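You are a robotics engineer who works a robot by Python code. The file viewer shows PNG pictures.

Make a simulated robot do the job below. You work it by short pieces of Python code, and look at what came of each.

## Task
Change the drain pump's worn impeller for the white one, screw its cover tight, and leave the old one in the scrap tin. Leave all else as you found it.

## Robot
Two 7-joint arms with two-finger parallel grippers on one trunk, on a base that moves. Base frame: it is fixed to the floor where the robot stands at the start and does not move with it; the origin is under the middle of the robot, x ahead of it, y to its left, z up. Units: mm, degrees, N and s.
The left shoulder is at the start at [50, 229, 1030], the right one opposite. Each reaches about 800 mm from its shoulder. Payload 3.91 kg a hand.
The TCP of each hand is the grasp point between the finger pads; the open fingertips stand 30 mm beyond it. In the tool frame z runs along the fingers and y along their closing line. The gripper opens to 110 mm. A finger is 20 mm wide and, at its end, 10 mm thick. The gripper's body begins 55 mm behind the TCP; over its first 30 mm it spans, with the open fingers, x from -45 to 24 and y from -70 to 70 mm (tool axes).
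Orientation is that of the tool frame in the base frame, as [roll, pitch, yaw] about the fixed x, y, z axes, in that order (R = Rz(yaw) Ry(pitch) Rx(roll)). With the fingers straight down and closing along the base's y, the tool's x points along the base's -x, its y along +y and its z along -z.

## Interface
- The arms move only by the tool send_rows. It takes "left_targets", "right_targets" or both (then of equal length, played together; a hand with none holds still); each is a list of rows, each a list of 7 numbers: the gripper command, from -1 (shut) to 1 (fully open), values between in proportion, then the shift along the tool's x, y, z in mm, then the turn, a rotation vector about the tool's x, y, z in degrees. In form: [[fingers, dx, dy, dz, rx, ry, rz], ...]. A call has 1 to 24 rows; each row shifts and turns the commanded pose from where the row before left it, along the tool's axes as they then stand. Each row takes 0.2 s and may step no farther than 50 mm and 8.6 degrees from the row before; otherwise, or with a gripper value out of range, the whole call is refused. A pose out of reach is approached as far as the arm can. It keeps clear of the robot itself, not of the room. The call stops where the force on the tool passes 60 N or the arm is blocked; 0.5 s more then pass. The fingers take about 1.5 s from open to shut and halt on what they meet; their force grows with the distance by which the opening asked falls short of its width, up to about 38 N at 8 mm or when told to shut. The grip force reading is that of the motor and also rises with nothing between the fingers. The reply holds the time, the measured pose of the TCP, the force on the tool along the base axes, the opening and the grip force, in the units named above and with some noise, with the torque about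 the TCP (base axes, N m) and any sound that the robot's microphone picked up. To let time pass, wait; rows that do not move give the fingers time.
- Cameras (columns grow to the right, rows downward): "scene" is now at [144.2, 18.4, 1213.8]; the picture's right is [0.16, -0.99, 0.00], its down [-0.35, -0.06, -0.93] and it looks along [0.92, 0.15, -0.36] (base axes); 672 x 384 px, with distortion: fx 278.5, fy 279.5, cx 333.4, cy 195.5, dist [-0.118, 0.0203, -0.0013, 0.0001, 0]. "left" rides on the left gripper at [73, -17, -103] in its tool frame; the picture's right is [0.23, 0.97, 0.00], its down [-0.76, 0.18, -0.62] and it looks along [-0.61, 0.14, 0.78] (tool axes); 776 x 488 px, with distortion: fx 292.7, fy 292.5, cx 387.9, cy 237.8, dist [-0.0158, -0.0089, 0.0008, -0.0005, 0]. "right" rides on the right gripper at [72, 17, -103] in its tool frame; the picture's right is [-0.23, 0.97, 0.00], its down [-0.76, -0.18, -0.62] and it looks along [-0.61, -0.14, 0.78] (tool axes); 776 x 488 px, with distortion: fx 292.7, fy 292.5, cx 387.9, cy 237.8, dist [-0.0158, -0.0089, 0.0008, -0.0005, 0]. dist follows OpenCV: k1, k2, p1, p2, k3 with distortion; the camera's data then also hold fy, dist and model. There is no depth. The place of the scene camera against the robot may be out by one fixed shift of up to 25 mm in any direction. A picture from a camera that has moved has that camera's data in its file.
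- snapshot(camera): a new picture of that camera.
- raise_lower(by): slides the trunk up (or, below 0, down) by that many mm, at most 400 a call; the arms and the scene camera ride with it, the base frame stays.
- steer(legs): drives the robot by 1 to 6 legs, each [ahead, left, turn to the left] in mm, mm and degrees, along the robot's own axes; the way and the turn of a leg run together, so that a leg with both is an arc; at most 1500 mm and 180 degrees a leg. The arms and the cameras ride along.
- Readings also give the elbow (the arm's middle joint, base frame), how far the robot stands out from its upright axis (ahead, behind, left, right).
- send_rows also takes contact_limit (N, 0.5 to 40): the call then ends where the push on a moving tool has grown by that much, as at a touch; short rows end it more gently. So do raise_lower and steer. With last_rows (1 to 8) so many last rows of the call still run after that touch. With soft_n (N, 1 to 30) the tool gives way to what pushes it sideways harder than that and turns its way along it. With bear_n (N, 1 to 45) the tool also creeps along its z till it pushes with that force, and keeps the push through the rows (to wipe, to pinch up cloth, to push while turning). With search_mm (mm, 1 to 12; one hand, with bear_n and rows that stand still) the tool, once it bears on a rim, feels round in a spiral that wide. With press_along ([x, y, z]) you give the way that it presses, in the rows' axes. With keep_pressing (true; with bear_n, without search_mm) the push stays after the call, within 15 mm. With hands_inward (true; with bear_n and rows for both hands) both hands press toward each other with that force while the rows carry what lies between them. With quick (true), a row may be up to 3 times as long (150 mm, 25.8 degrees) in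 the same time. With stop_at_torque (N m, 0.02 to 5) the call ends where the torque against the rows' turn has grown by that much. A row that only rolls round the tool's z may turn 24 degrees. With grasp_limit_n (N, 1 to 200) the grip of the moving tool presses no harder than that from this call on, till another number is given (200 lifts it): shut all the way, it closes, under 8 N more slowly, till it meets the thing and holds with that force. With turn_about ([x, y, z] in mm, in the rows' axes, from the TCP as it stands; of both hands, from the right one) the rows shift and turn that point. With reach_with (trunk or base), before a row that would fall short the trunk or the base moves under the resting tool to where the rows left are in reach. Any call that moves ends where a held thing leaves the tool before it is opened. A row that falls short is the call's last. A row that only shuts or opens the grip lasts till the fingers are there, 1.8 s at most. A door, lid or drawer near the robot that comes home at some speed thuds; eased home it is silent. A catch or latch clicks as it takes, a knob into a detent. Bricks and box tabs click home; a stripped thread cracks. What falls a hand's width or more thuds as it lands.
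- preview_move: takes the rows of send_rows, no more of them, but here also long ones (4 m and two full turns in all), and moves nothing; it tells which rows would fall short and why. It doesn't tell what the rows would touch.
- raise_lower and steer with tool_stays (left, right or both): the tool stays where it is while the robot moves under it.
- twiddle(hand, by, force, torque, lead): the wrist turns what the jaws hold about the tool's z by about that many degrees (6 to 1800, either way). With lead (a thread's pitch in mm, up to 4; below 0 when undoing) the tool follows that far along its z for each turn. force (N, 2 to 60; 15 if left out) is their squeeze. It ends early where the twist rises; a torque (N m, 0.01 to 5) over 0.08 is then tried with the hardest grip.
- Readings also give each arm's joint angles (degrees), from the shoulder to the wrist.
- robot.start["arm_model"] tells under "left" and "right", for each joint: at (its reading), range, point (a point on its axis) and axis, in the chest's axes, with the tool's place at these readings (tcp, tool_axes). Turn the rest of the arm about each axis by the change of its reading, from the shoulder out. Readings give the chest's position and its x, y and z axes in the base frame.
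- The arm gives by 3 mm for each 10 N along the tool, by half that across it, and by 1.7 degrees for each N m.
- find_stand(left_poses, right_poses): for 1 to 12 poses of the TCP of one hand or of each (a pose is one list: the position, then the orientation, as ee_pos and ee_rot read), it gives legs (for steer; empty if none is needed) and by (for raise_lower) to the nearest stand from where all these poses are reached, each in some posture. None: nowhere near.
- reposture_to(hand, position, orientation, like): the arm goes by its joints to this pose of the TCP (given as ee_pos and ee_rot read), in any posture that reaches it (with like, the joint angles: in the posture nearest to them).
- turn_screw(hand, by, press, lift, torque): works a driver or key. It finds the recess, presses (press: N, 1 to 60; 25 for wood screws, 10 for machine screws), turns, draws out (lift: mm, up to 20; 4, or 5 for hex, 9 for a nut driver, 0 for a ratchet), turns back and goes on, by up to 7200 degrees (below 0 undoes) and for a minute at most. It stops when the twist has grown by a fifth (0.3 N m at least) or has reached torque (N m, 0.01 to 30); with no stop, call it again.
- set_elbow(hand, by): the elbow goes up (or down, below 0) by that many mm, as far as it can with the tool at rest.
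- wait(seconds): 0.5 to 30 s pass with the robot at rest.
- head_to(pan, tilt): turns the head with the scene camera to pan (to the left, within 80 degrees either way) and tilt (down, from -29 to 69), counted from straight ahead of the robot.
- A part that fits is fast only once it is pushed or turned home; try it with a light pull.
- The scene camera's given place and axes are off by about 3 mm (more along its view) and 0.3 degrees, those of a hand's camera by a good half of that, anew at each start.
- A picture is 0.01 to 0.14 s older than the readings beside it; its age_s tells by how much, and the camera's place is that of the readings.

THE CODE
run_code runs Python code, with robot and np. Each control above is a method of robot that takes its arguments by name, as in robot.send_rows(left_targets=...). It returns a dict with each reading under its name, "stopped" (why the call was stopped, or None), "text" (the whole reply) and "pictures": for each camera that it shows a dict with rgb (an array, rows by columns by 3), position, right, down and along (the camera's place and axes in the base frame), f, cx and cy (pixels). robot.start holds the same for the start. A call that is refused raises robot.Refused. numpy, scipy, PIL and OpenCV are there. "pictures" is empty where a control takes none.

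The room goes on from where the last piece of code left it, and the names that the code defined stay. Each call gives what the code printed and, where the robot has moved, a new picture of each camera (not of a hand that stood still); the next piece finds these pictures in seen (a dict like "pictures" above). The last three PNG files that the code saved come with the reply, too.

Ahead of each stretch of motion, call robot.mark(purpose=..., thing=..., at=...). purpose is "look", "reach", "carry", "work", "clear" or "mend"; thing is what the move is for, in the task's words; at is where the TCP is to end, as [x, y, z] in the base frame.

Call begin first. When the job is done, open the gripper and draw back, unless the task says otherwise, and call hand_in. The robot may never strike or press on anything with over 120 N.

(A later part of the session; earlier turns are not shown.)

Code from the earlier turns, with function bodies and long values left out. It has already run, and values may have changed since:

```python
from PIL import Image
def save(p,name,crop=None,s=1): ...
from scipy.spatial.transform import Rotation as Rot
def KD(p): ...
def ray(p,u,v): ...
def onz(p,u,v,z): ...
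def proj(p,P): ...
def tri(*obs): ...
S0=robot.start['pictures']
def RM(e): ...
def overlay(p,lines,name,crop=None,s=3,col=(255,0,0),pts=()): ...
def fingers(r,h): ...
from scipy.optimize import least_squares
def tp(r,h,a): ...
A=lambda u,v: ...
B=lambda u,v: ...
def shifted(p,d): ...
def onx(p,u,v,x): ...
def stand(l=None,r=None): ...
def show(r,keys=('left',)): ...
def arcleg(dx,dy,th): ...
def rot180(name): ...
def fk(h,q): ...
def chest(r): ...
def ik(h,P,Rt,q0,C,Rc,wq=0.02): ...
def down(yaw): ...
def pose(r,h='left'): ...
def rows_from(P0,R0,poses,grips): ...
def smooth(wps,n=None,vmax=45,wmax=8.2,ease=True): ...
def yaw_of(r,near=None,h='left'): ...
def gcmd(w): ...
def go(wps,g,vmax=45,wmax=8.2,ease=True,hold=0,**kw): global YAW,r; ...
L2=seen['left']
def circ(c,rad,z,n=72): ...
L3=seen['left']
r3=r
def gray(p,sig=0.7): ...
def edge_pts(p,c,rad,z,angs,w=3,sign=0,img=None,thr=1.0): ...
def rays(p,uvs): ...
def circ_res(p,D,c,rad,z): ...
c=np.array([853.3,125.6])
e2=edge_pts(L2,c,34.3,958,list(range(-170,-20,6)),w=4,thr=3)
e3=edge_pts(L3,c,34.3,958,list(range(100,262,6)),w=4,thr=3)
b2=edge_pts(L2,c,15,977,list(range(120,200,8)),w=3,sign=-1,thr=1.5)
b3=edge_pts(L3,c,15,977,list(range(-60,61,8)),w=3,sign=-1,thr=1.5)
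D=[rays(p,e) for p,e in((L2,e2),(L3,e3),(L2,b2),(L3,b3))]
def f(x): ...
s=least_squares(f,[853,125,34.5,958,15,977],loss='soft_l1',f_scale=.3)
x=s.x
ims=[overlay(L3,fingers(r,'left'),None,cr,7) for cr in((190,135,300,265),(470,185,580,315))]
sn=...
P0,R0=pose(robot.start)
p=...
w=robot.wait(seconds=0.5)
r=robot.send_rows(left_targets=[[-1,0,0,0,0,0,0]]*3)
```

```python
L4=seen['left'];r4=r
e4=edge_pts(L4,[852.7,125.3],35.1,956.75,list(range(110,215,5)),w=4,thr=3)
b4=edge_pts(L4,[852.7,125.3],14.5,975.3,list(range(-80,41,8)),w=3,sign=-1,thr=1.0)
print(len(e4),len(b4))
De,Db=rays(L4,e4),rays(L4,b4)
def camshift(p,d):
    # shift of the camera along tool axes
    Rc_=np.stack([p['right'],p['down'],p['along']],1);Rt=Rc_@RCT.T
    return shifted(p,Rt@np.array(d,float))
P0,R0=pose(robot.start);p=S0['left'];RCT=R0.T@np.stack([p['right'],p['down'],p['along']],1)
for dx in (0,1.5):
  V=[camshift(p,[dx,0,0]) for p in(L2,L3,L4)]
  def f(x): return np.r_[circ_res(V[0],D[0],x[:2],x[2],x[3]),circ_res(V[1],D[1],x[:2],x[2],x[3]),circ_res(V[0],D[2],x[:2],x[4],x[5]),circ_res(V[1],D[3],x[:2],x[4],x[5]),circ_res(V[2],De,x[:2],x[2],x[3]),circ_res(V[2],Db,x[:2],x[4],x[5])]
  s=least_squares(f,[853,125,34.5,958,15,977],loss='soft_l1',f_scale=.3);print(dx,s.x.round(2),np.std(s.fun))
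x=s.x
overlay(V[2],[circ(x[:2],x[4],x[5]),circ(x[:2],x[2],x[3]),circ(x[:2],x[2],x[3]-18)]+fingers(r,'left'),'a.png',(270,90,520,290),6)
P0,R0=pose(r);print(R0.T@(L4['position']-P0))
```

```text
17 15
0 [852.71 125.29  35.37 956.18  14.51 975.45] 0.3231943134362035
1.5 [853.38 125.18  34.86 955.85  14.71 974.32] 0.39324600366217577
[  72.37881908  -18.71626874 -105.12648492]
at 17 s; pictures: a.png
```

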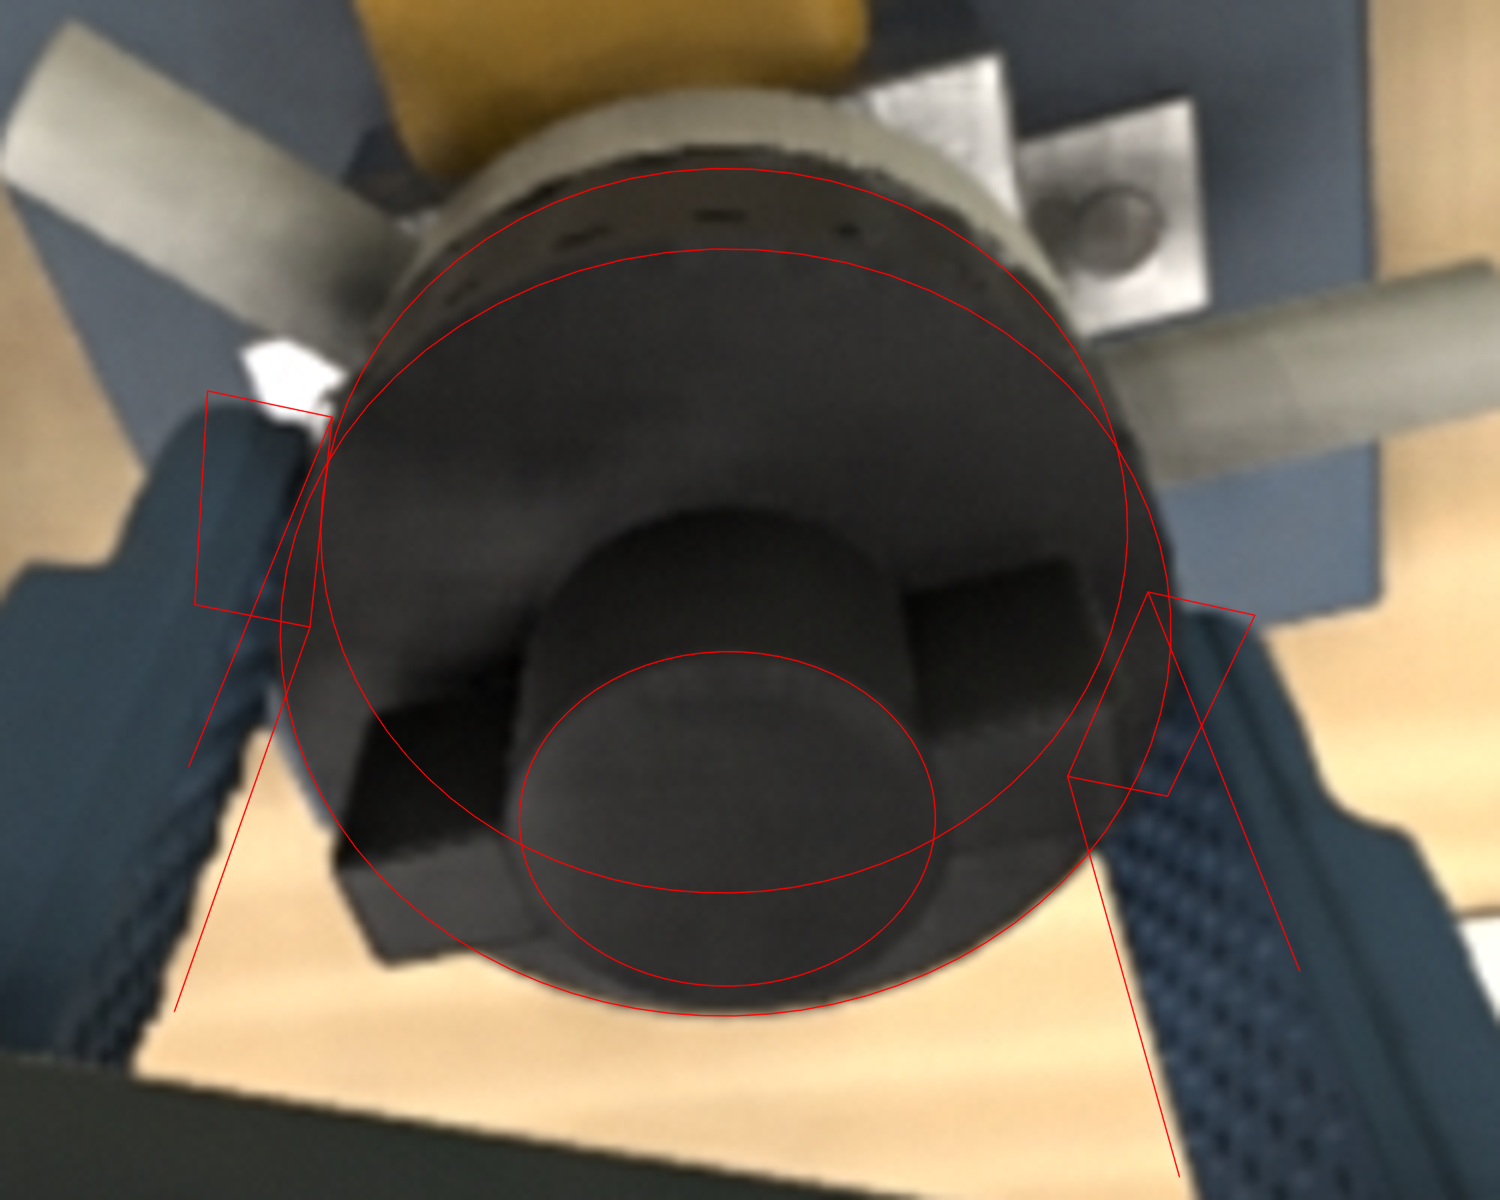

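```python
sn=robot.snapshot(camera='left')['pictures']['left'];print(sn['position'],L4['position'])
P0,R0=pose(r)
ecc=R0.T@(np.r_[853.2,125.2,P0[2]]-P0);print(ecc)
robot.mark(purpose='work',thing="drain pump's cover",at=[853,125,969])
ECC=[1.6,0.3,0]
r=robot.send_rows(left_targets=[[-1,0,0,0,0,0,-a] for a in(3,5,8,10)],turn_about=ECC);show(r)
p=robot.snapshot(camera='left')['pictures']['left'];L5=p;r5=r
P0,R0=pose(r);print(R0.T@(p['position']-P0))
for p in (L3,L4): print([onz(p,*uv,871).round(1) for uv in ({id(L3):[(286,45),(484,26),(471,173)],id(L4):[(253,81),(494,8),(500,190)]}[id(p)])])
```

```text
[ 926.   118.1 1074.2] [ 926.   118.1 1074.2]
[ 1.69251605 -0.61268319 -0.002954  ]
stopped: None | t 17.7
left pos [851.3, 124.8, 969.5] rot [179.9, 0.1, 5.7] F [0.3, 4.3, 0.2] T [-0.05, 0.0, -0.08] w 70.5 gf 37.7
  q [75.6, 108.9, -99.3, 100.4, 90.6, -66.7, -122.3] elbow [664.8, 327.2, 1280.1]
base [216.0, 44.8, -60.9] chest [218.3, 45.6, 1262.9] head [60.0, 42.1]
  >> left joints allow a turn about the tool's z of: [50.0, -290.0]
[  73.93421404  -17.44287349 -104.8598024 ]
[array([899.5, 205.8, 871. ]), array([919.1,  59.9, 871. ]), array([802.4,  43.2, 871. ])]
[array([899.9, 206.3, 871. ]), array([919.5,  59.8, 871. ]), array([802.4,  43.8, 871. ])]
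at 18 s; pictures: scene, left
```

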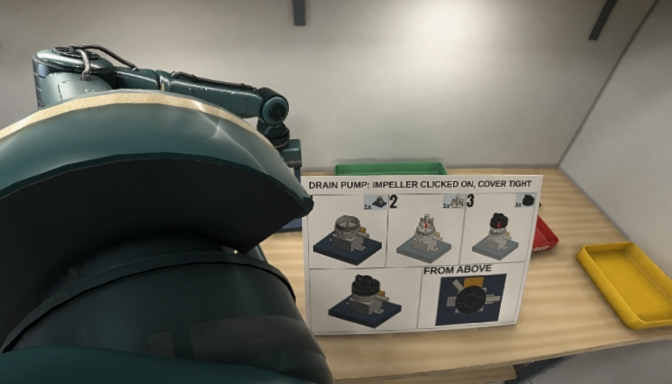

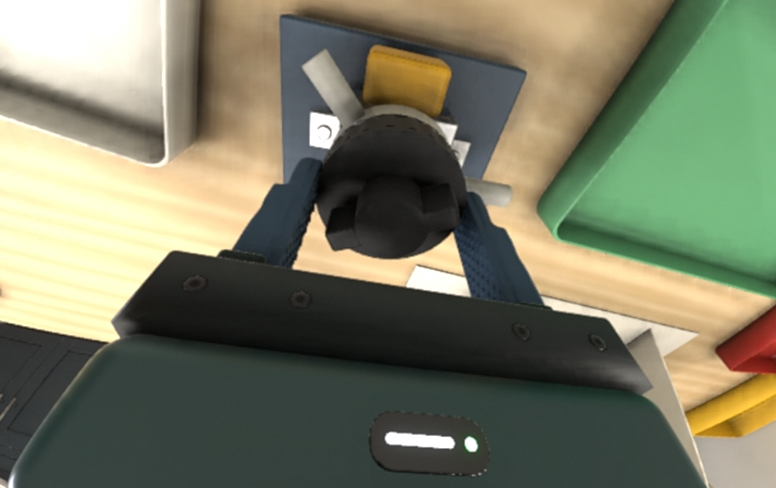

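```python
pl=[onz(L5,*uv,871).round(1) for uv in [(280,15),(526,71)]];print(pl)
CT=np.array([73,-17,-103.])
def campose(p):
    Rt=np.stack([p['right'],p['down'],p['along']],1)@RCT.T
    return np.array(p['position'])-Rt@CT,Rt
for p,rr in((L3,r3),(L4,r4),(L5,r5)):
    P,Rt=campose(p);print(P.round(1),Rot.from_matrix(Rt).as_euler('xyz',degrees=True).round(2),rr['left_ee_pos'],rr['left_ee_rot'])
if np.linalg.norm(pl[0][:2]-[899.7,206])<3 and np.linalg.norm(pl[1][:2]-[919.3,59.8])<3:
    r=robot.send_rows(left_targets=[[-1,0,0,-a*3/360,0,0,-a] for a in(12,22,22,22,22,22,12)],turn_about=[1.2,0.3,0]);show(r)
    L6=robot.snapshot(camera='left')['pictures']['left'];r6=r
    P,Rt=campose(L6);print(P.round(1),Rot.from_matrix(Rt).as_euler('xyz',degrees=True).round(2))
```

```text
[array([901.3, 205.9, 871. ]), array([922.1,  59.5, 871. ])]
[ 850.6  126.9 1028.7] [ 1.798e+02  1.000e-01 -1.009e+01] [852.6, 126.5, 1028.0] [179.8, 0.0, -10.2]
[851.3 126.9 971.4] [ 1.7995e+02  1.1000e-01 -1.9880e+01] [851.4, 125.2, 969.2] [180.0, 0.1, -19.9]
[852.3 125.3 971.3] [1.7999e+02 7.0000e-02 5.8300e+00] [851.3, 124.8, 969.5] [179.9, 0.1, 5.7]
stopped: None | t 19.5
left pos [853.4, 125.2, 972.3] rot [179.9, -0.1, 140.1] F [-2.5, 7.4, 6.1] T [-0.07, 0.02, -0.08] w 70.5 gf 38.0
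  q [75.7, 108.7, -98.9, 100.1, 90.6, -67.2, 11.9] elbow [669.3, 328.5, 1278.4]
base [216.0, 44.8, -60.9] chest [218.7, 47.2, 1262.1] head [60.0, 42.1]
  >> left joints allow a turn about the tool's z of: [180.0, -160.0]
[854.3 124.5 972.1] [1.7979e+02 8.0000e-02 1.4015e+02]
at 20 s; pictures: scene, left
```

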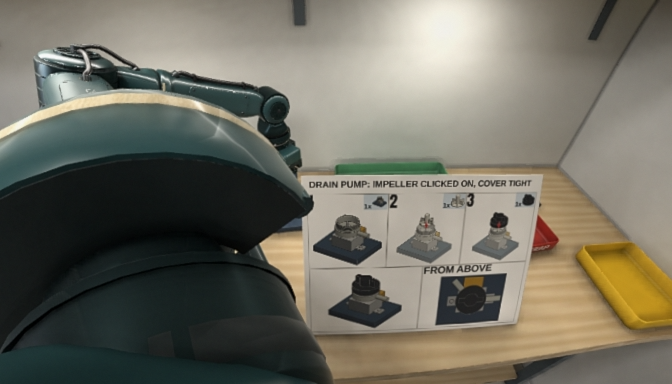

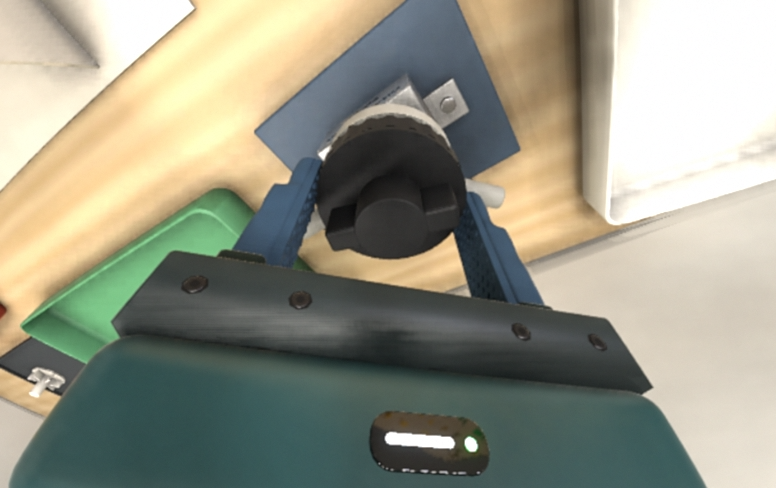

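```python
def roll_rows(g,angs,pitch,shift=(0,0,0),r_=None):
    # angs: CCW seen from above is positive; shift in base axes, spread over the rows
    R0=pose(r_ or r)[1];rows=[];tot=sum(abs(a) for a in angs)
    for a in angs:
        d=np.array(shift,float)*abs(a)/tot+np.array([0,0,pitch*a/360.])
        rows.append([g]+list(map(float,R0.T@d))+[0,0,-float(a)])
        R0=R0@Rot.from_euler('z',-a,degrees=True).as_matrix()
    return rows
r=robot.send_rows(left_targets=roll_rows(-1,(14,23,23,23,23,23,14),4,(-.3,.8,1.8)),turn_about=[1.2,0.3,0]);show(r)
L7=robot.snapshot(camera='left')['pictures']['left'];r7=r
P,Rt=campose(L7);print(P.round(1),Rot.from_matrix(Rt).as_euler('xyz',degrees=True).round(2))
save(L6,'a.png',(0,330,110,420),10);rot180('a.png')
```

```text
stopped: None | t 21.4
left pos [852.5, 126.6, 972.9] rot [179.9, 0.2, -76.9] F [-2.3, 2.6, 0.4] T [-0.05, -0.07, -0.08] w 70.5 gf 38.1
  q [74.5, 109.1, -98.0, 100.2, 91.2, -67.0, 154.7] elbow [668.0, 331.8, 1278.4]
base [216.0, 44.7, -60.9] chest [219.2, 46.8, 1262.5] head [60.0, 42.1]
  >> left joints allow a turn about the tool's z of: [320.0, -10.0]
[852.6 127.8 974.6] [179.88   0.2  -76.82]
at 21 s; pictures: scene, left, a.png
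```

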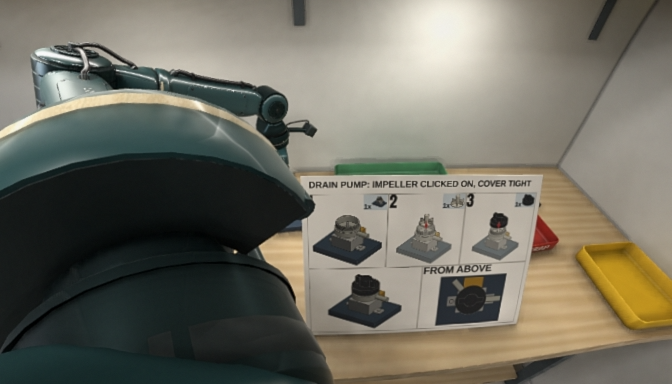

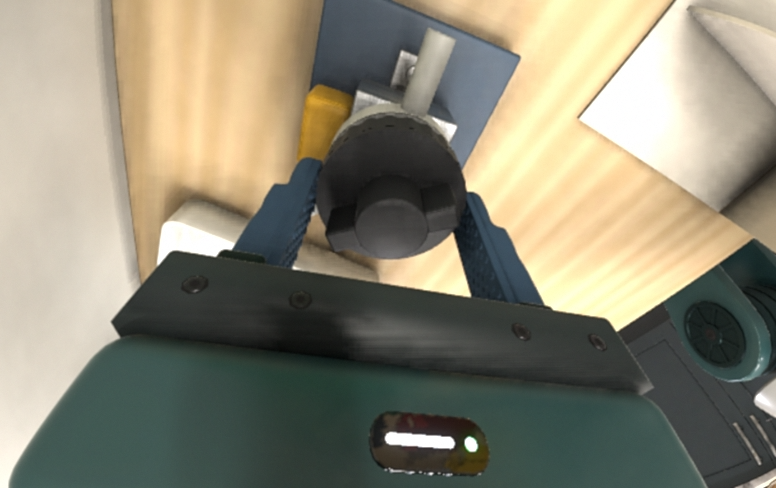

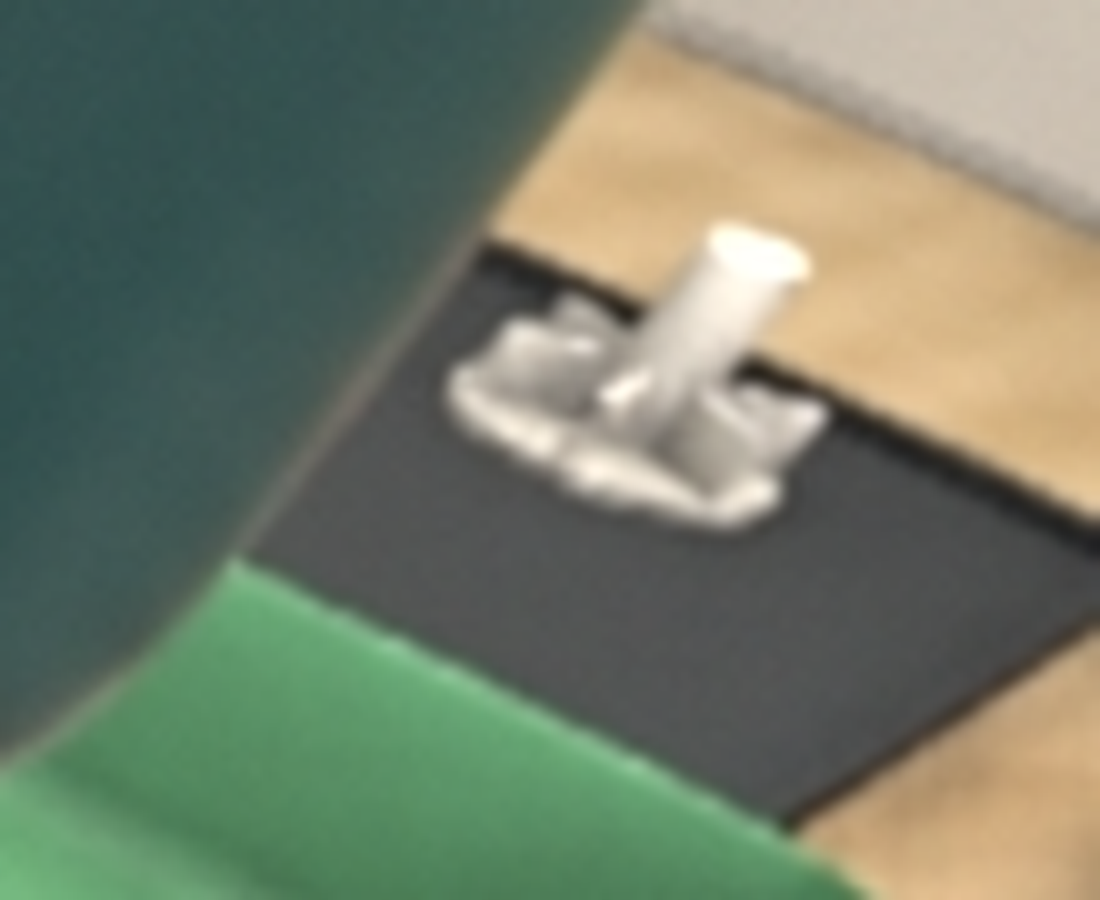

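```python
r=robot.send_rows(left_targets=[[-1,0,0,-1.5,0,0,0]]*4,contact_limit=5);show(r)
def look():
    p=robot.snapshot(camera='left')['pictures']['left']
    P,Rt=campose(p);print('cam-tcp',P.round(1),Rot.from_matrix(Rt).as_euler('xyz',degrees=True).round(2));return p
L8=look()
```

```text
stopped: stopped in row 3 (left hand): the force on the tool changed by as much as was asked; the commanded pose now lies on the row's line, as far along as the tool got | t 22.5
left pos [852.5, 126.6, 972.9] rot [180.0, 0.2, -76.9] F [-1.1, 0.8, -1.1] T [0.01, -0.03, 0.04] w 70.5 gf 37.4
  q [74.3, 109.2, -97.9, 100.4, 91.2, -66.9, 154.7] elbow [668.0, 331.8, 1278.4]
base [216.1, 44.7, -60.9] chest [219.0, 46.6, 1261.8] head [60.0, 42.1]
  >> left joints allow a turn about the tool's z of: [320.0, -10.0]
  >> stopped in row 3 (left hand): the force on the tool changed by as much as was asked; the commanded pose now lies on the row's line, as far along as the tool got
cam-tcp [852.6 127.7 974.5] [ 1.799e+02  1.700e-01 -7.681e+01]
at 23 s; pictures: scene
```

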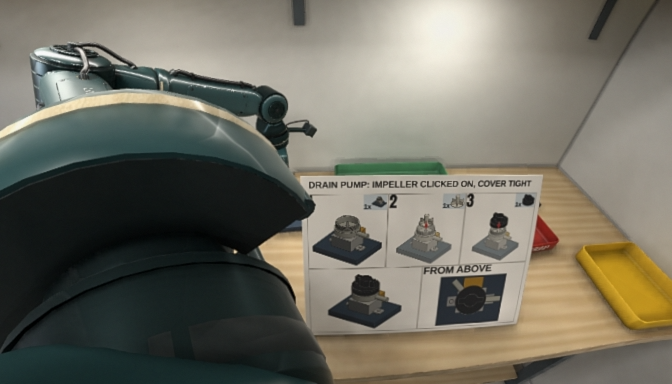

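```python
robot.mark(purpose='work',thing="drain pump's cover",at=[853,126,972])
go_=gcmd(84)
rows=[[go_,0,0,0,0,0,0]]+roll_rows(go_,[-14]+[-23.5]*10+[-14],0,(.6,-1.8,-2.5))+[[-1,0,0,0,0,0,0]]*2
r=robot.send_rows(left_targets=rows);show(r);L9=look()
r=robot.send_rows(left_targets=roll_rows(-1,(12,20,20,20,18),4,(0,0,1.0)));show(r);L10=look()
```

```text
stopped: None | t 26.7
left pos [853.1, 125.6, 971.6] rot [-179.6, 0.1, 20.0] F [-1.8, 4.1, 0.6] T [0.21, 0.13, 0.03] w 70.8 gf 37.9
  q [76.2, 108.4, -99.8, 99.6, 90.5, -67.2, -108.3] elbow [670.0, 325.8, 1279.5]
base [216.0, 44.8, -60.9] chest [218.1, 47.3, 1263.1] head [60.0, 42.1]
  >> left joints allow a turn about the tool's z of: [60.0, -280.0]
cam-tcp [854.  125.1 971.4] [-1.7952e+02  1.0000e-01  2.0020e+01]
stopped: None | t 28.1
left pos [853.0, 126.2, 972.5] rot [-179.5, -0.4, 109.9] F [-4.7, 4.4, -0.9] T [0.12, 0.25, -0.04] w 70.8 gf 37.9
  q [73.7, 108.9, -97.1, 99.9, 91.9, -67.5, -18.9] elbow [666.9, 329.0, 1279.5]
base [216.0, 44.7, -60.9] chest [218.3, 46.0, 1258.3] head [60.0, 42.1]
  >> left joints allow a turn about the tool's z of: [150.0, -190.0]
cam-tcp [852.4 125.7 973.8] [-179.54   -0.3   109.95]
at 28 s; pictures: scene, left
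```

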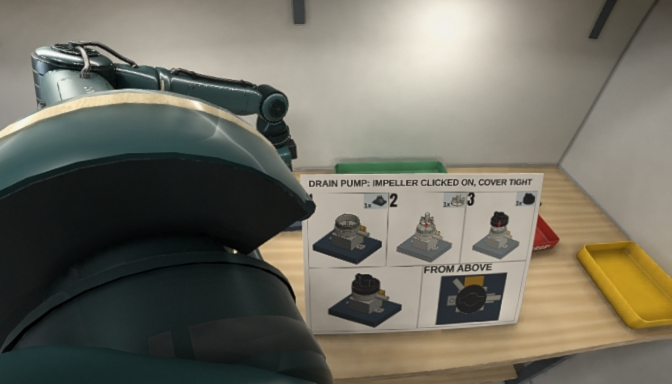

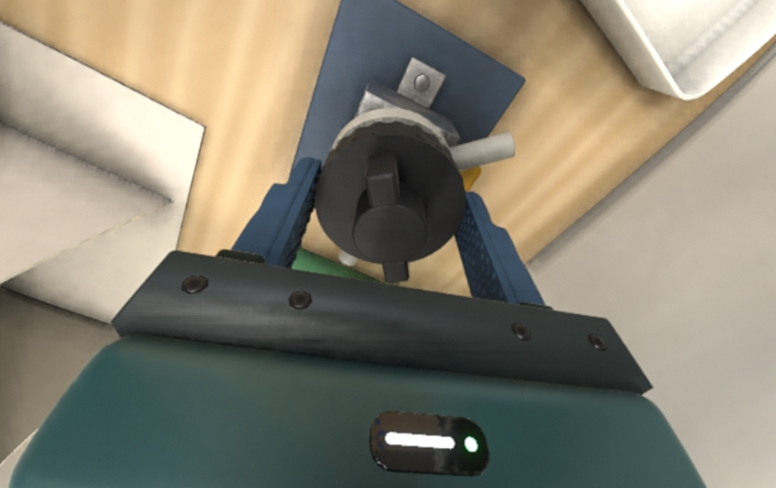

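```python
r=robot.send_rows(left_targets=roll_rows(-1,(12,20,20,20,18),4,(-.5,.5,1.5)));show(r);L11=look()
```

```text
stopped: None | t 29.7
left pos [852.5, 125.9, 972.8] rot [-179.5, -0.4, -160.2] F [-5.5, 2.8, -5.8] T [-0.31, -0.11, -0.08] w 70.8 gf 37.9
  q [74.1, 109.1, -98.1, 100.3, 91.8, -66.1, 71.0] elbow [666.1, 329.5, 1283.5]
base [216.0, 44.7, -60.9] chest [219.2, 46.9, 1262.9] head [60.0, 42.1]
  >> left joints allow a turn about the tool's z of: [240.0, -100.0]
cam-tcp [852.7 126.  975.4] [-179.52   -0.44 -160.15]
at 30 s; pictures: scene, left
```

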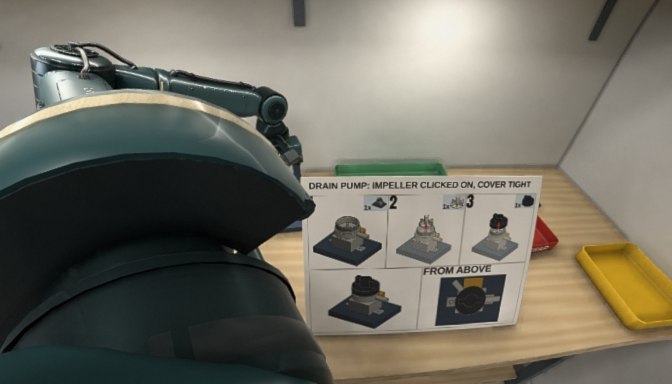

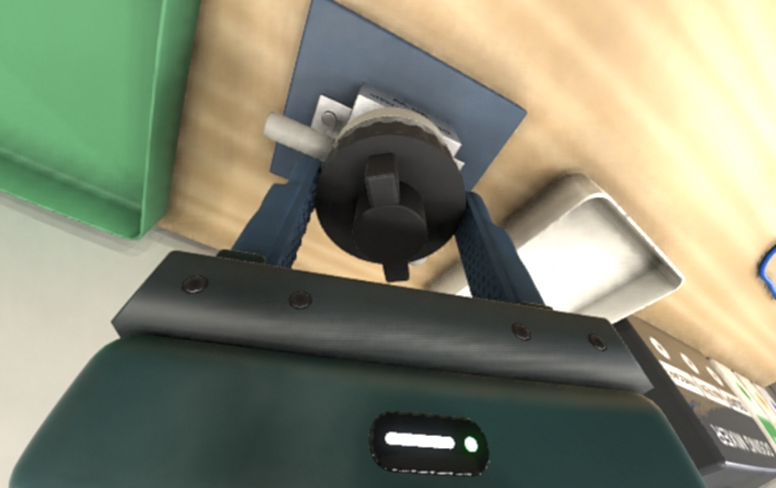

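```python
r=robot.send_rows(left_targets=roll_rows(-1,(12,20,22,20,14),4,(-.6,.3,0)));show(r);L12=look()
```

```text
stopped: None | t 31.0
left pos [854.3, 124.2, 974.2] rot [-179.7, -0.1, -72.0] F [-1.8, 0.3, -4.5] T [0.05, -0.19, -0.04] w 70.8 gf 38.1
  q [71.0, 109.3, -94.9, 100.9, 91.7, -66.4, 160.0] elbow [665.8, 330.3, 1284.6]
base [216.0, 44.7, -60.9] chest [219.7, 47.7, 1257.0] head [60.0, 42.1]
  >> left joints allow a turn about the tool's z of: [330.0, -10.0]
cam-tcp [852.6 124.5 975.3] [-1.7968e+02  8.0000e-02 -7.2000e+01]
at 31 s; pictures: scene, left
```

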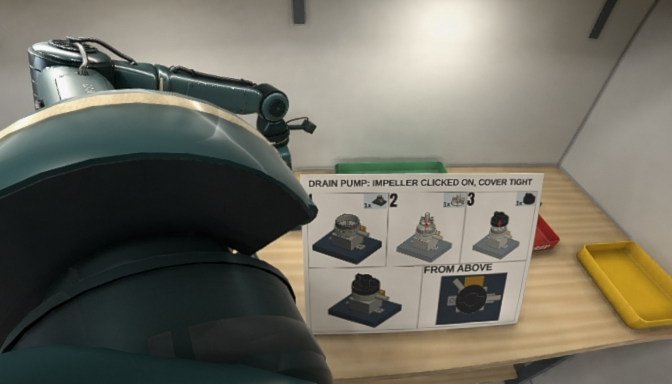

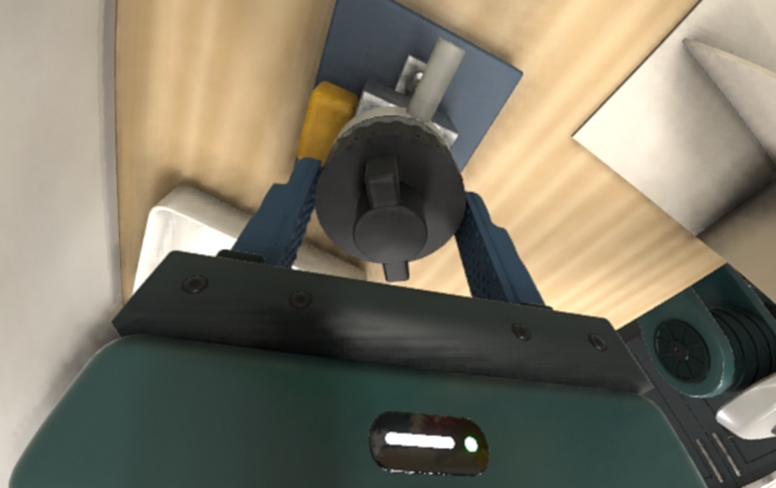

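```python
def level_rows(rows,p):
    # spread a small levelling turn over the first rows
    Rt=campose(p)[1];y=np.degrees(np.arctan2(Rt[1,0],Rt[0,0]))
    v=np.degrees(Rot.from_matrix(Rt.T@down(y)).as_rotvec())
    rows[0][4]+=float(v[0]);rows[0][5]+=float(v[1]);return rows
rows=level_rows([[go_,0,0,0,0,0,0]],L12)+roll_rows(go_,[-14]+[-23.5]*10+[-14],0,(.5,1.2,-3.0))+[[-1,0,0,0,0,0,0]]*2
r=robot.send_rows(left_targets=rows);show(r);L13=look()
r=robot.send_rows(left_targets=roll_rows(-1,(12,22,22,22,22,22,22,12),4,(0,0,2.0)));show(r);L14=look()
```

```text
stopped: None | t 35.4
left pos [853.9, 124.7, 973.6] rot [-179.9, 0.5, 25.0] F [0.2, -0.6, -0.2] T [-0.02, 0.0, 0.0] w 70.7 gf 37.5
  q [74.3, 109.0, -97.5, 99.9, 91.9, -67.3, -104.0] elbow [666.2, 328.8, 1279.5]
base [216.0, 44.7, -60.9] chest [217.9, 46.8, 1260.5] head [60.0, 42.1]
  >> left joints allow a turn about the tool's z of: [60.0, -270.0]
cam-tcp [853.6 125.3 974.6] [179.97   0.55  25.08]
stopped: None | t 37.4
left pos [853.3, 124.7, 975.6] rot [-179.9, -0.6, -178.7] F [-2.9, -0.9, -5.0] T [0.0, 0.01, -0.09] w 70.7 gf 37.6
  q [73.7, 109.1, -97.1, 100.2, 91.9, -67.2, 52.5] elbow [665.1, 326.9, 1283.5]
base [216.0, 44.7, -60.9] chest [219.7, 46.4, 1262.2] head [60.0, 42.1]
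  >> left joints allow a turn about the tool's z of: [220.0, -120.0]
cam-tcp [853.4 126.1 975.8] [-180.     -0.52 -178.77]
at 37 s; pictures: scene, left
```

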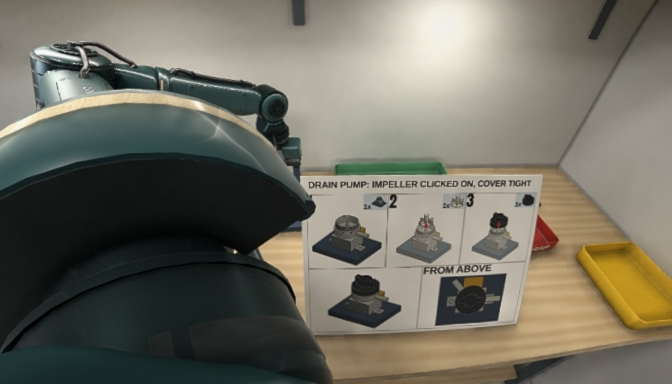

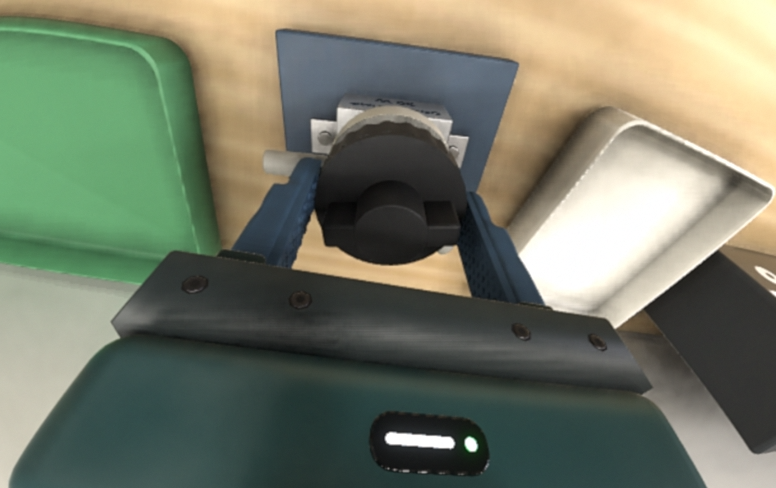

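```python
r=robot.send_rows(left_targets=roll_rows(-1,(12,21,21,21,21,12),4,(0,0,0)));show(r);L15=look()
ims=[np.array(Image.fromarray(p['rgb']).crop((300,80,480,290)).resize((540,630),Image.LANCZOS)) for p in (L7,L12,L15)]
Image.fromarray(np.hstack(ims)).save('a.png')
```

```text
stopped: None | t 39.1
left pos [853.1, 125.2, 975.9] rot [179.9, -0.4, -70.7] F [-4.2, -3.9, -6.1] T [0.13, -0.6, -0.03] w 70.7 gf 38.1
  q [69.7, 109.7, -93.5, 100.9, 92.9, -66.2, 160.6] elbow [662.9, 329.5, 1285.3]
base [216.0, 44.7, -60.9] chest [220.4, 45.6, 1255.9] head [60.0, 42.1]
  >> left joints allow a turn about the tool's z of: [330.0, -10.0]
cam-tcp [853.7 126.1 976.4] [179.89  -0.22 -70.68]
at 39 s; pictures: scene, left, a.png
```

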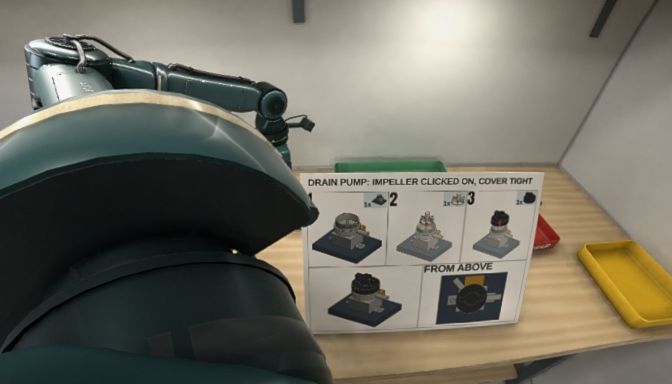

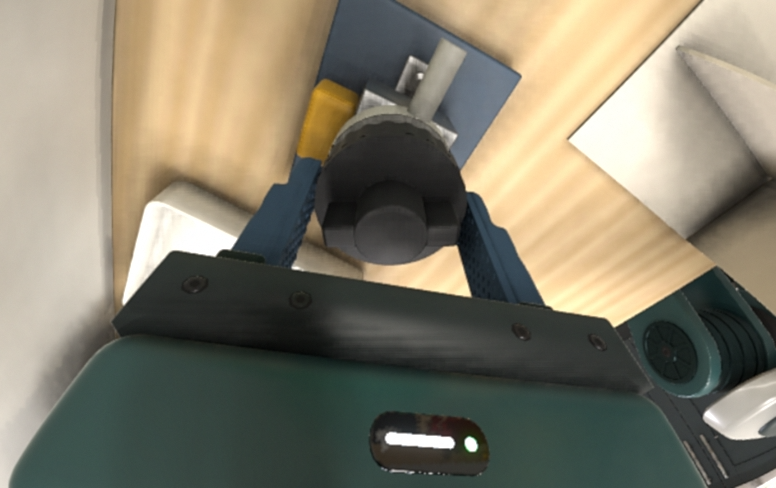

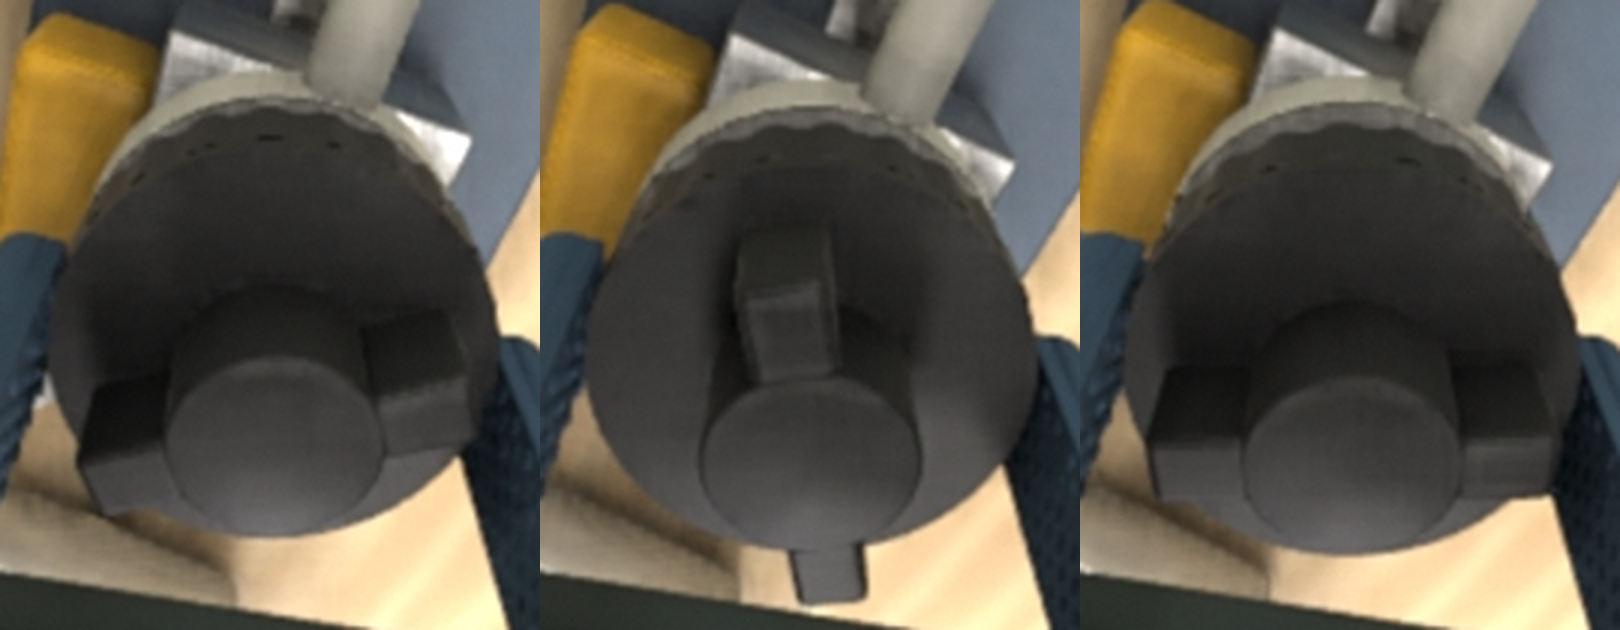

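```python
def capfit(p,z0):
    P,Rt=campose(p);y=np.degrees(np.arctan2(Rt[1,0],Rt[0,0]))
    c=np.array([853.,125.6])
    e=edge_pts(p,c,35.3,z0,[y+a for a in list(range(125,160,4))+list(range(203,236,4))],w=5,sign=1,thr=5)
    b=edge_pts(p,c,14.5,z0+19,[y+a for a in range(-60,61,8)],w=5,sign=-1,thr=.6)
    De,Db=rays(p,e),rays(p,b)
    f=lambda x:np.r_[circ_res(p,De,x[:2],35.3,x[2]),circ_res(p,Db,x[:2],14.5,x[2]+19.2)]
    s=least_squares(f,[*c,z0],loss='soft_l1',f_scale=.3)
    f2=lambda x:f(np.r_[c,x]);s2=least_squares(f2,[z0],loss='soft_l1',f_scale=.3)
    return s.x.round(1),s2.x.round(1),len(e),len(b),round(y)
for n,p,z0 in (('0',L4,956.3),('26',L5,956.5),('160',L6,957.5),('303',L7,959),('303',L9,959),('393',L10,960),('483',L11,961),('571',L12,962),('571',L13,962),('727',L14,963),('835',L15,964)):
    print(n,capfit(p,z0))
save(L15,'a.png',(320,90,460,200),10)
```

```text
0 (array([852.9, 125.6, 956.4]), array([956.6]), 14, 15, -20)
26 (array([855.3, 125.5, 957.7]), array([955.8]), 16, 15, 6)
160 (array([852.4, 126.7, 958.2]), array([957.3]), 14, 16, 140)
303 (array([852. , 125.9, 959.4]), array([960.4]), 11, 16, -77)
303 (array([853. , 123.9, 957. ]), array([958.3]), 16, 9, 20)
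393 (array([852.9, 126.3, 960.9]), array([960.1]), 16, 16, 110)
483 (array([852.1, 126.6, 962.4]), array([962.2]), 16, 15, -160)
571 (array([851.5, 124.7, 961.6]), array([962.3]), 11, 16, -72)
571 (array([855.1, 126.1, 964.3]), array([962.4]), 17, 10, 25)
727 (array([852.1, 126.6, 964.5]), array([964.2]), 17, 14, -179)
835 (array([853. , 125.3, 964.5]), array([964.2]), 11, 16, -71)
at 39 s; pictures: a.png
```

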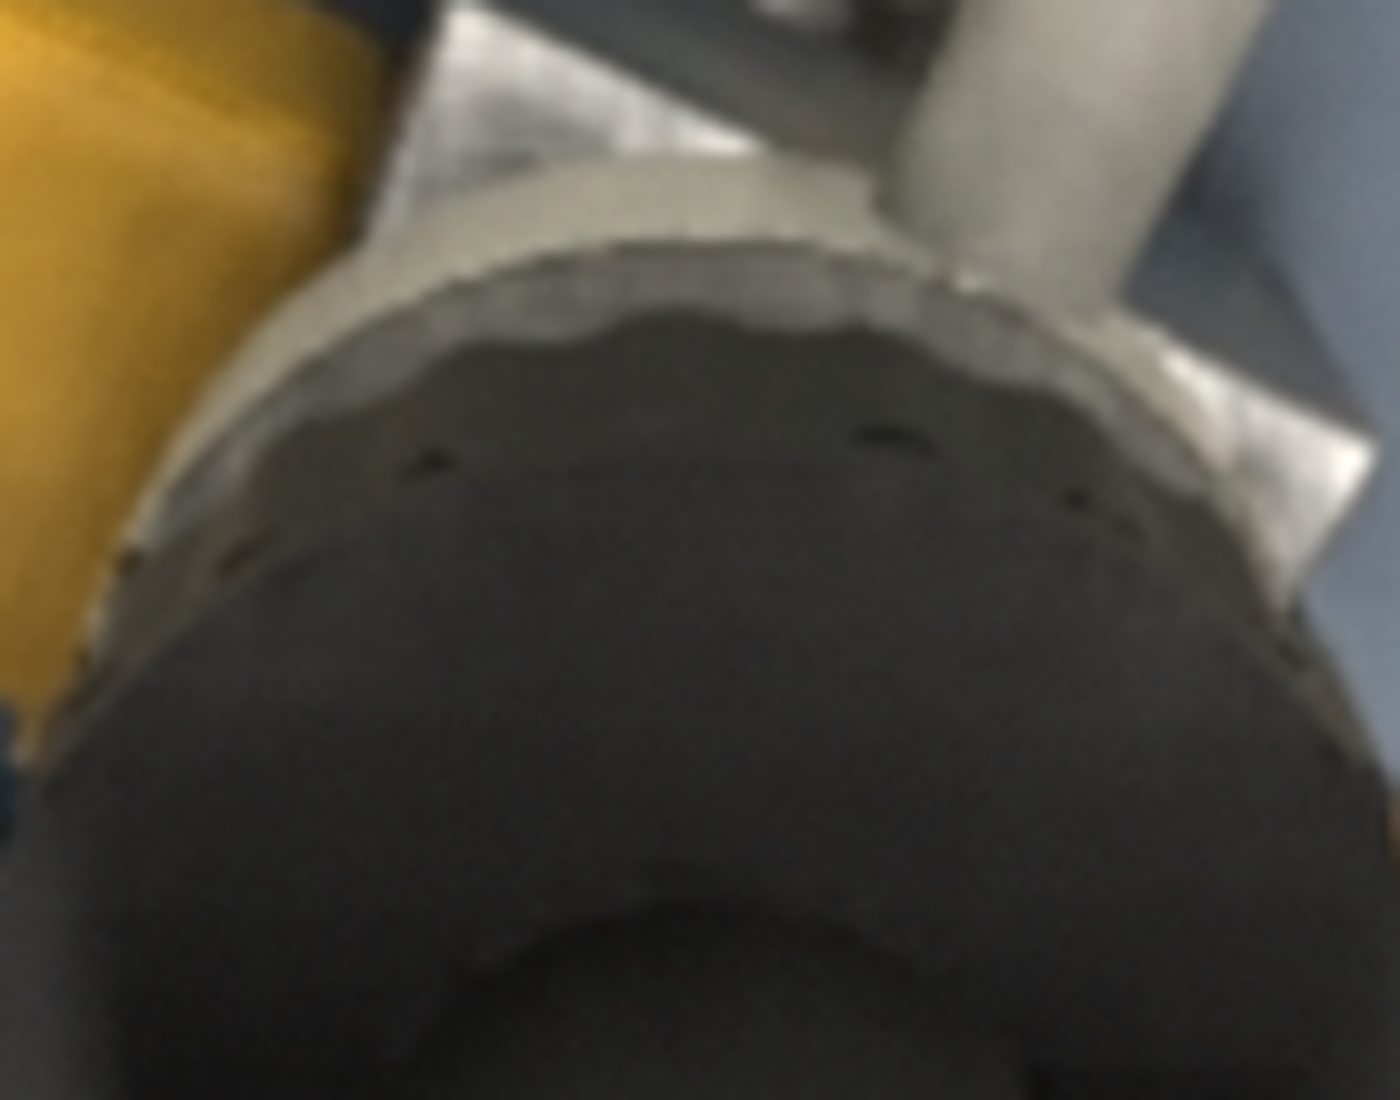

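```python
def corr_row(g,p,P=None,yaw=None):
    Pc,Rt=campose(p);y=np.degrees(np.arctan2(Rt[1,0],Rt[0,0])) if yaw is None else yaw
    P=Pc if P is None else np.array([Pc[i] if P[i] is None else P[i] for i in range(3)],float)
    return rows_from(Pc,Rt,[(P,down(y))],[g])
rows=[[go_,0,0,0,0,0,0]]+roll_rows(go_,[-14]+[-23.5]*10+[-14],0,(0,0,-1.5))
r=robot.send_rows(left_targets=rows);show(r);p=look()
r=robot.send_rows(left_targets=corr_row(go_,p,(853.2,125.7,None))+[[-1,0,0,0,0,0,0]]*2);show(r);L16=look()
r=robot.send_rows(left_targets=roll_rows(-1,(12,22,22,22,22,12),3,(0,0,2.0)));show(r);L17=look()
```

```text
stopped: None | t 42.9
left pos [855.0, 124.7, 977.4] rot [-179.9, 0.4, 25.8] F [-0.9, 0.8, -0.5] T [0.0, -0.03, 0.0] w 83.9 gf 0.1
  q [73.7, 109.4, -96.0, 100.2, 92.1, -68.2, -103.2] elbow [668.8, 329.4, 1279.5]
base [216.0, 44.7, -60.9] chest [219.0, 45.9, 1257.7] head [60.0, 42.1]
  >> left joints allow a turn about the tool's z of: [70.0, -270.0]
cam-tcp [854.  125.  978.2] [-179.97    0.51   25.93]
stopped: None | t 44.1
left pos [854.2, 125.4, 976.0] rot [179.7, -0.1, 25.9] F [1.9, -3.2, 0.7] T [0.06, 0.05, 0.02] w 70.5 gf 37.4
  q [73.5, 109.7, -96.2, 100.8, 91.6, -67.2, -102.7] elbow [662.3, 333.5, 1277.9]
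base [216.0, 44.7, -60.9] chest [219.5, 45.7, 1257.7] head [60.0, 42.1]
  >> left joints allow a turn about the tool's z of: [70.0, -270.0]
cam-tcp [853.7 125.6 978.3] [1.7971e+02 1.1000e-01 2.5980e+01]
stopped: None | t 45.7
left pos [851.5, 125.8, 977.4] rot [179.9, 0.0, 138.3] F [-2.1, -0.8, -3.4] T [-0.04, -0.03, -0.06] w 70.5 gf 38.2
  q [70.1, 109.9, -93.4, 101.4, 92.3, -67.1, 10.0] elbow [662.6, 330.4, 1285.6]
base [216.0, 44.7, -60.9] chest [219.7, 45.5, 1255.3] head [60.0, 42.1]
  >> left joints allow a turn about the tool's z of: [180.0, -160.0]
cam-tcp [852.5 126.2 978.1] [1.7974e+02 1.0000e-02 1.3834e+02]
at 46 s; pictures: scene, left
```

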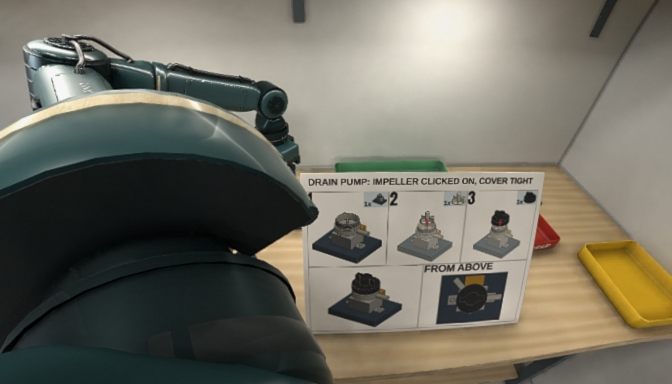

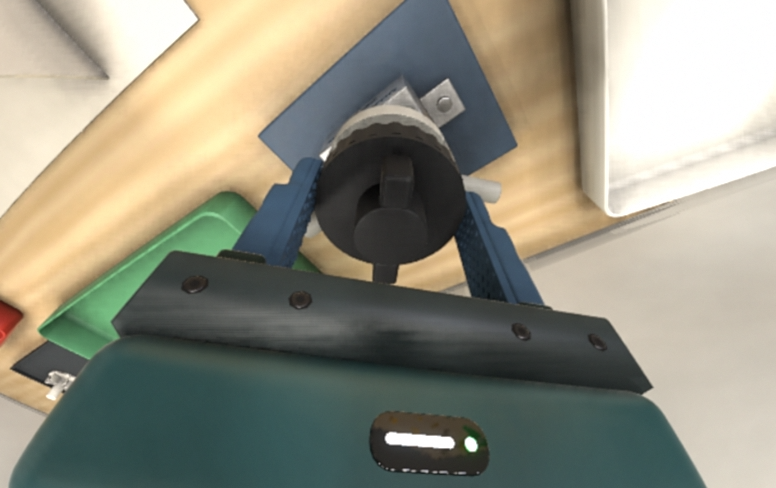

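```python
r=robot.send_rows(left_targets=roll_rows(-1,(14,23,23,23,23,23,14),3,(0,0,0.7)));show(r);L18=look()
for n,p,z0 in (('835',L16,964),('947',L17,965),('1090',L18,966)): print(n,capfit(p,z0))
```

```text
stopped: None | t 47.6
left pos [853.9, 126.3, 981.6] rot [179.9, -0.2, -78.9] F [-0.2, 1.0, -1.0] T [0.0, -0.03, 0.02] w 70.5 gf 37.3
  q [70.5, 110.0, -93.3, 100.9, 92.8, -67.4, 152.1] elbow [665.4, 333.0, 1288.1]
base [216.1, 44.8, -60.9] chest [218.3, 46.7, 1257.2] head [60.0, 42.1]
  >> left joints allow a turn about the tool's z of: [320.0, -20.0]
cam-tcp [855.  129.1 981.7] [ 1.7985e+02 -1.3000e-01 -7.8870e+01]
835 (array([853.1, 124.3, 965.2]), array([966.2]), 18, 14, 26)
947 (array([853. , 126.9, 966.1]), array([965.5]), 18, 15, 138)
1090 (array([852.2, 122.9, 970.1]), array([966.6]), 5, 8, -79)
at 48 s; pictures: scene, left
```

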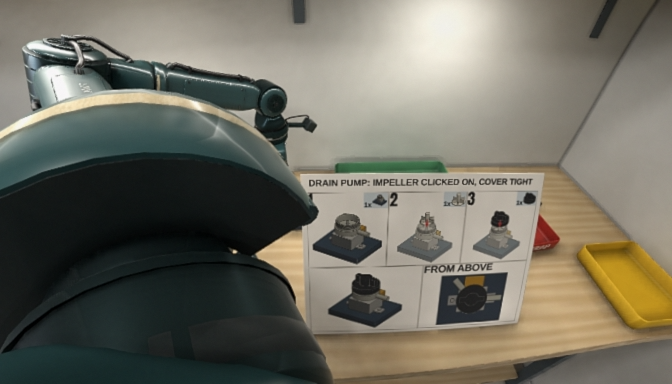

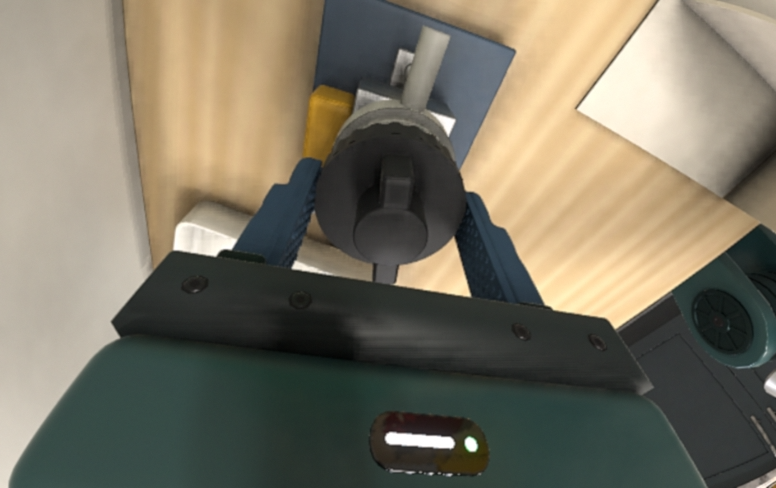

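```python
robot.mark(purpose='carry',thing="drain pump's cover",at=[725,240,885])
YAW=281
r=robot.send_rows(left_targets=roll_rows(-1,[-0.01]*1,0,(-.7,-1.5,4))+[[-1,0,0,-5,0,0,0]]*3,contact_limit=8);show(r)
if not r['stopped']:
    P0=pose(r)[0]
    go([[P0[0],P0[1],1030,275],[800,175,1030,255],[730,236,960,225],[725,240,902,215]],-1,vmax=40)
L19=look()
```

```text
stopped: None | t 48.9
left pos [851.8, 125.8, 1000.9] rot [180.0, -0.3, -78.9] F [0.2, -0.4, 0.2] T [-0.03, -0.01, 0.0] w 70.5 gf 38.2
  q [70.8, 111.3, -90.1, 102.3, 93.3, -70.7, 152.4] elbow [659.4, 334.5, 1286.8]
base [216.0, 44.7, -60.9] chest [218.2, 46.5, 1257.1] head [60.0, 42.1]
  >> left joints allow a turn about the tool's z of: [320.0, -20.0]
stopped: None | t 51.4
left pos [723.8, 239.5, 900.5] rot [179.8, 0.0, -145.1] F [-0.3, 0.3, 0.3] T [-0.01, -0.05, 0.02] w 70.5 gf 37.4
  q [76.2, 131.0, -121.9, 117.8, 76.5, -48.7, 85.2] elbow [567.8, 395.7, 1290.6]
base [216.0, 44.7, -60.9] chest [219.7, 46.7, 1258.2] head [60.0, 42.1]
  >> left joints allow a turn about the tool's z of: [260.0, -90.0]
cam-tcp [724.  239.4 903.5] [ 1.7993e+02  1.6000e-01 -1.4496e+02]
at 51 s; pictures: scene, left
```

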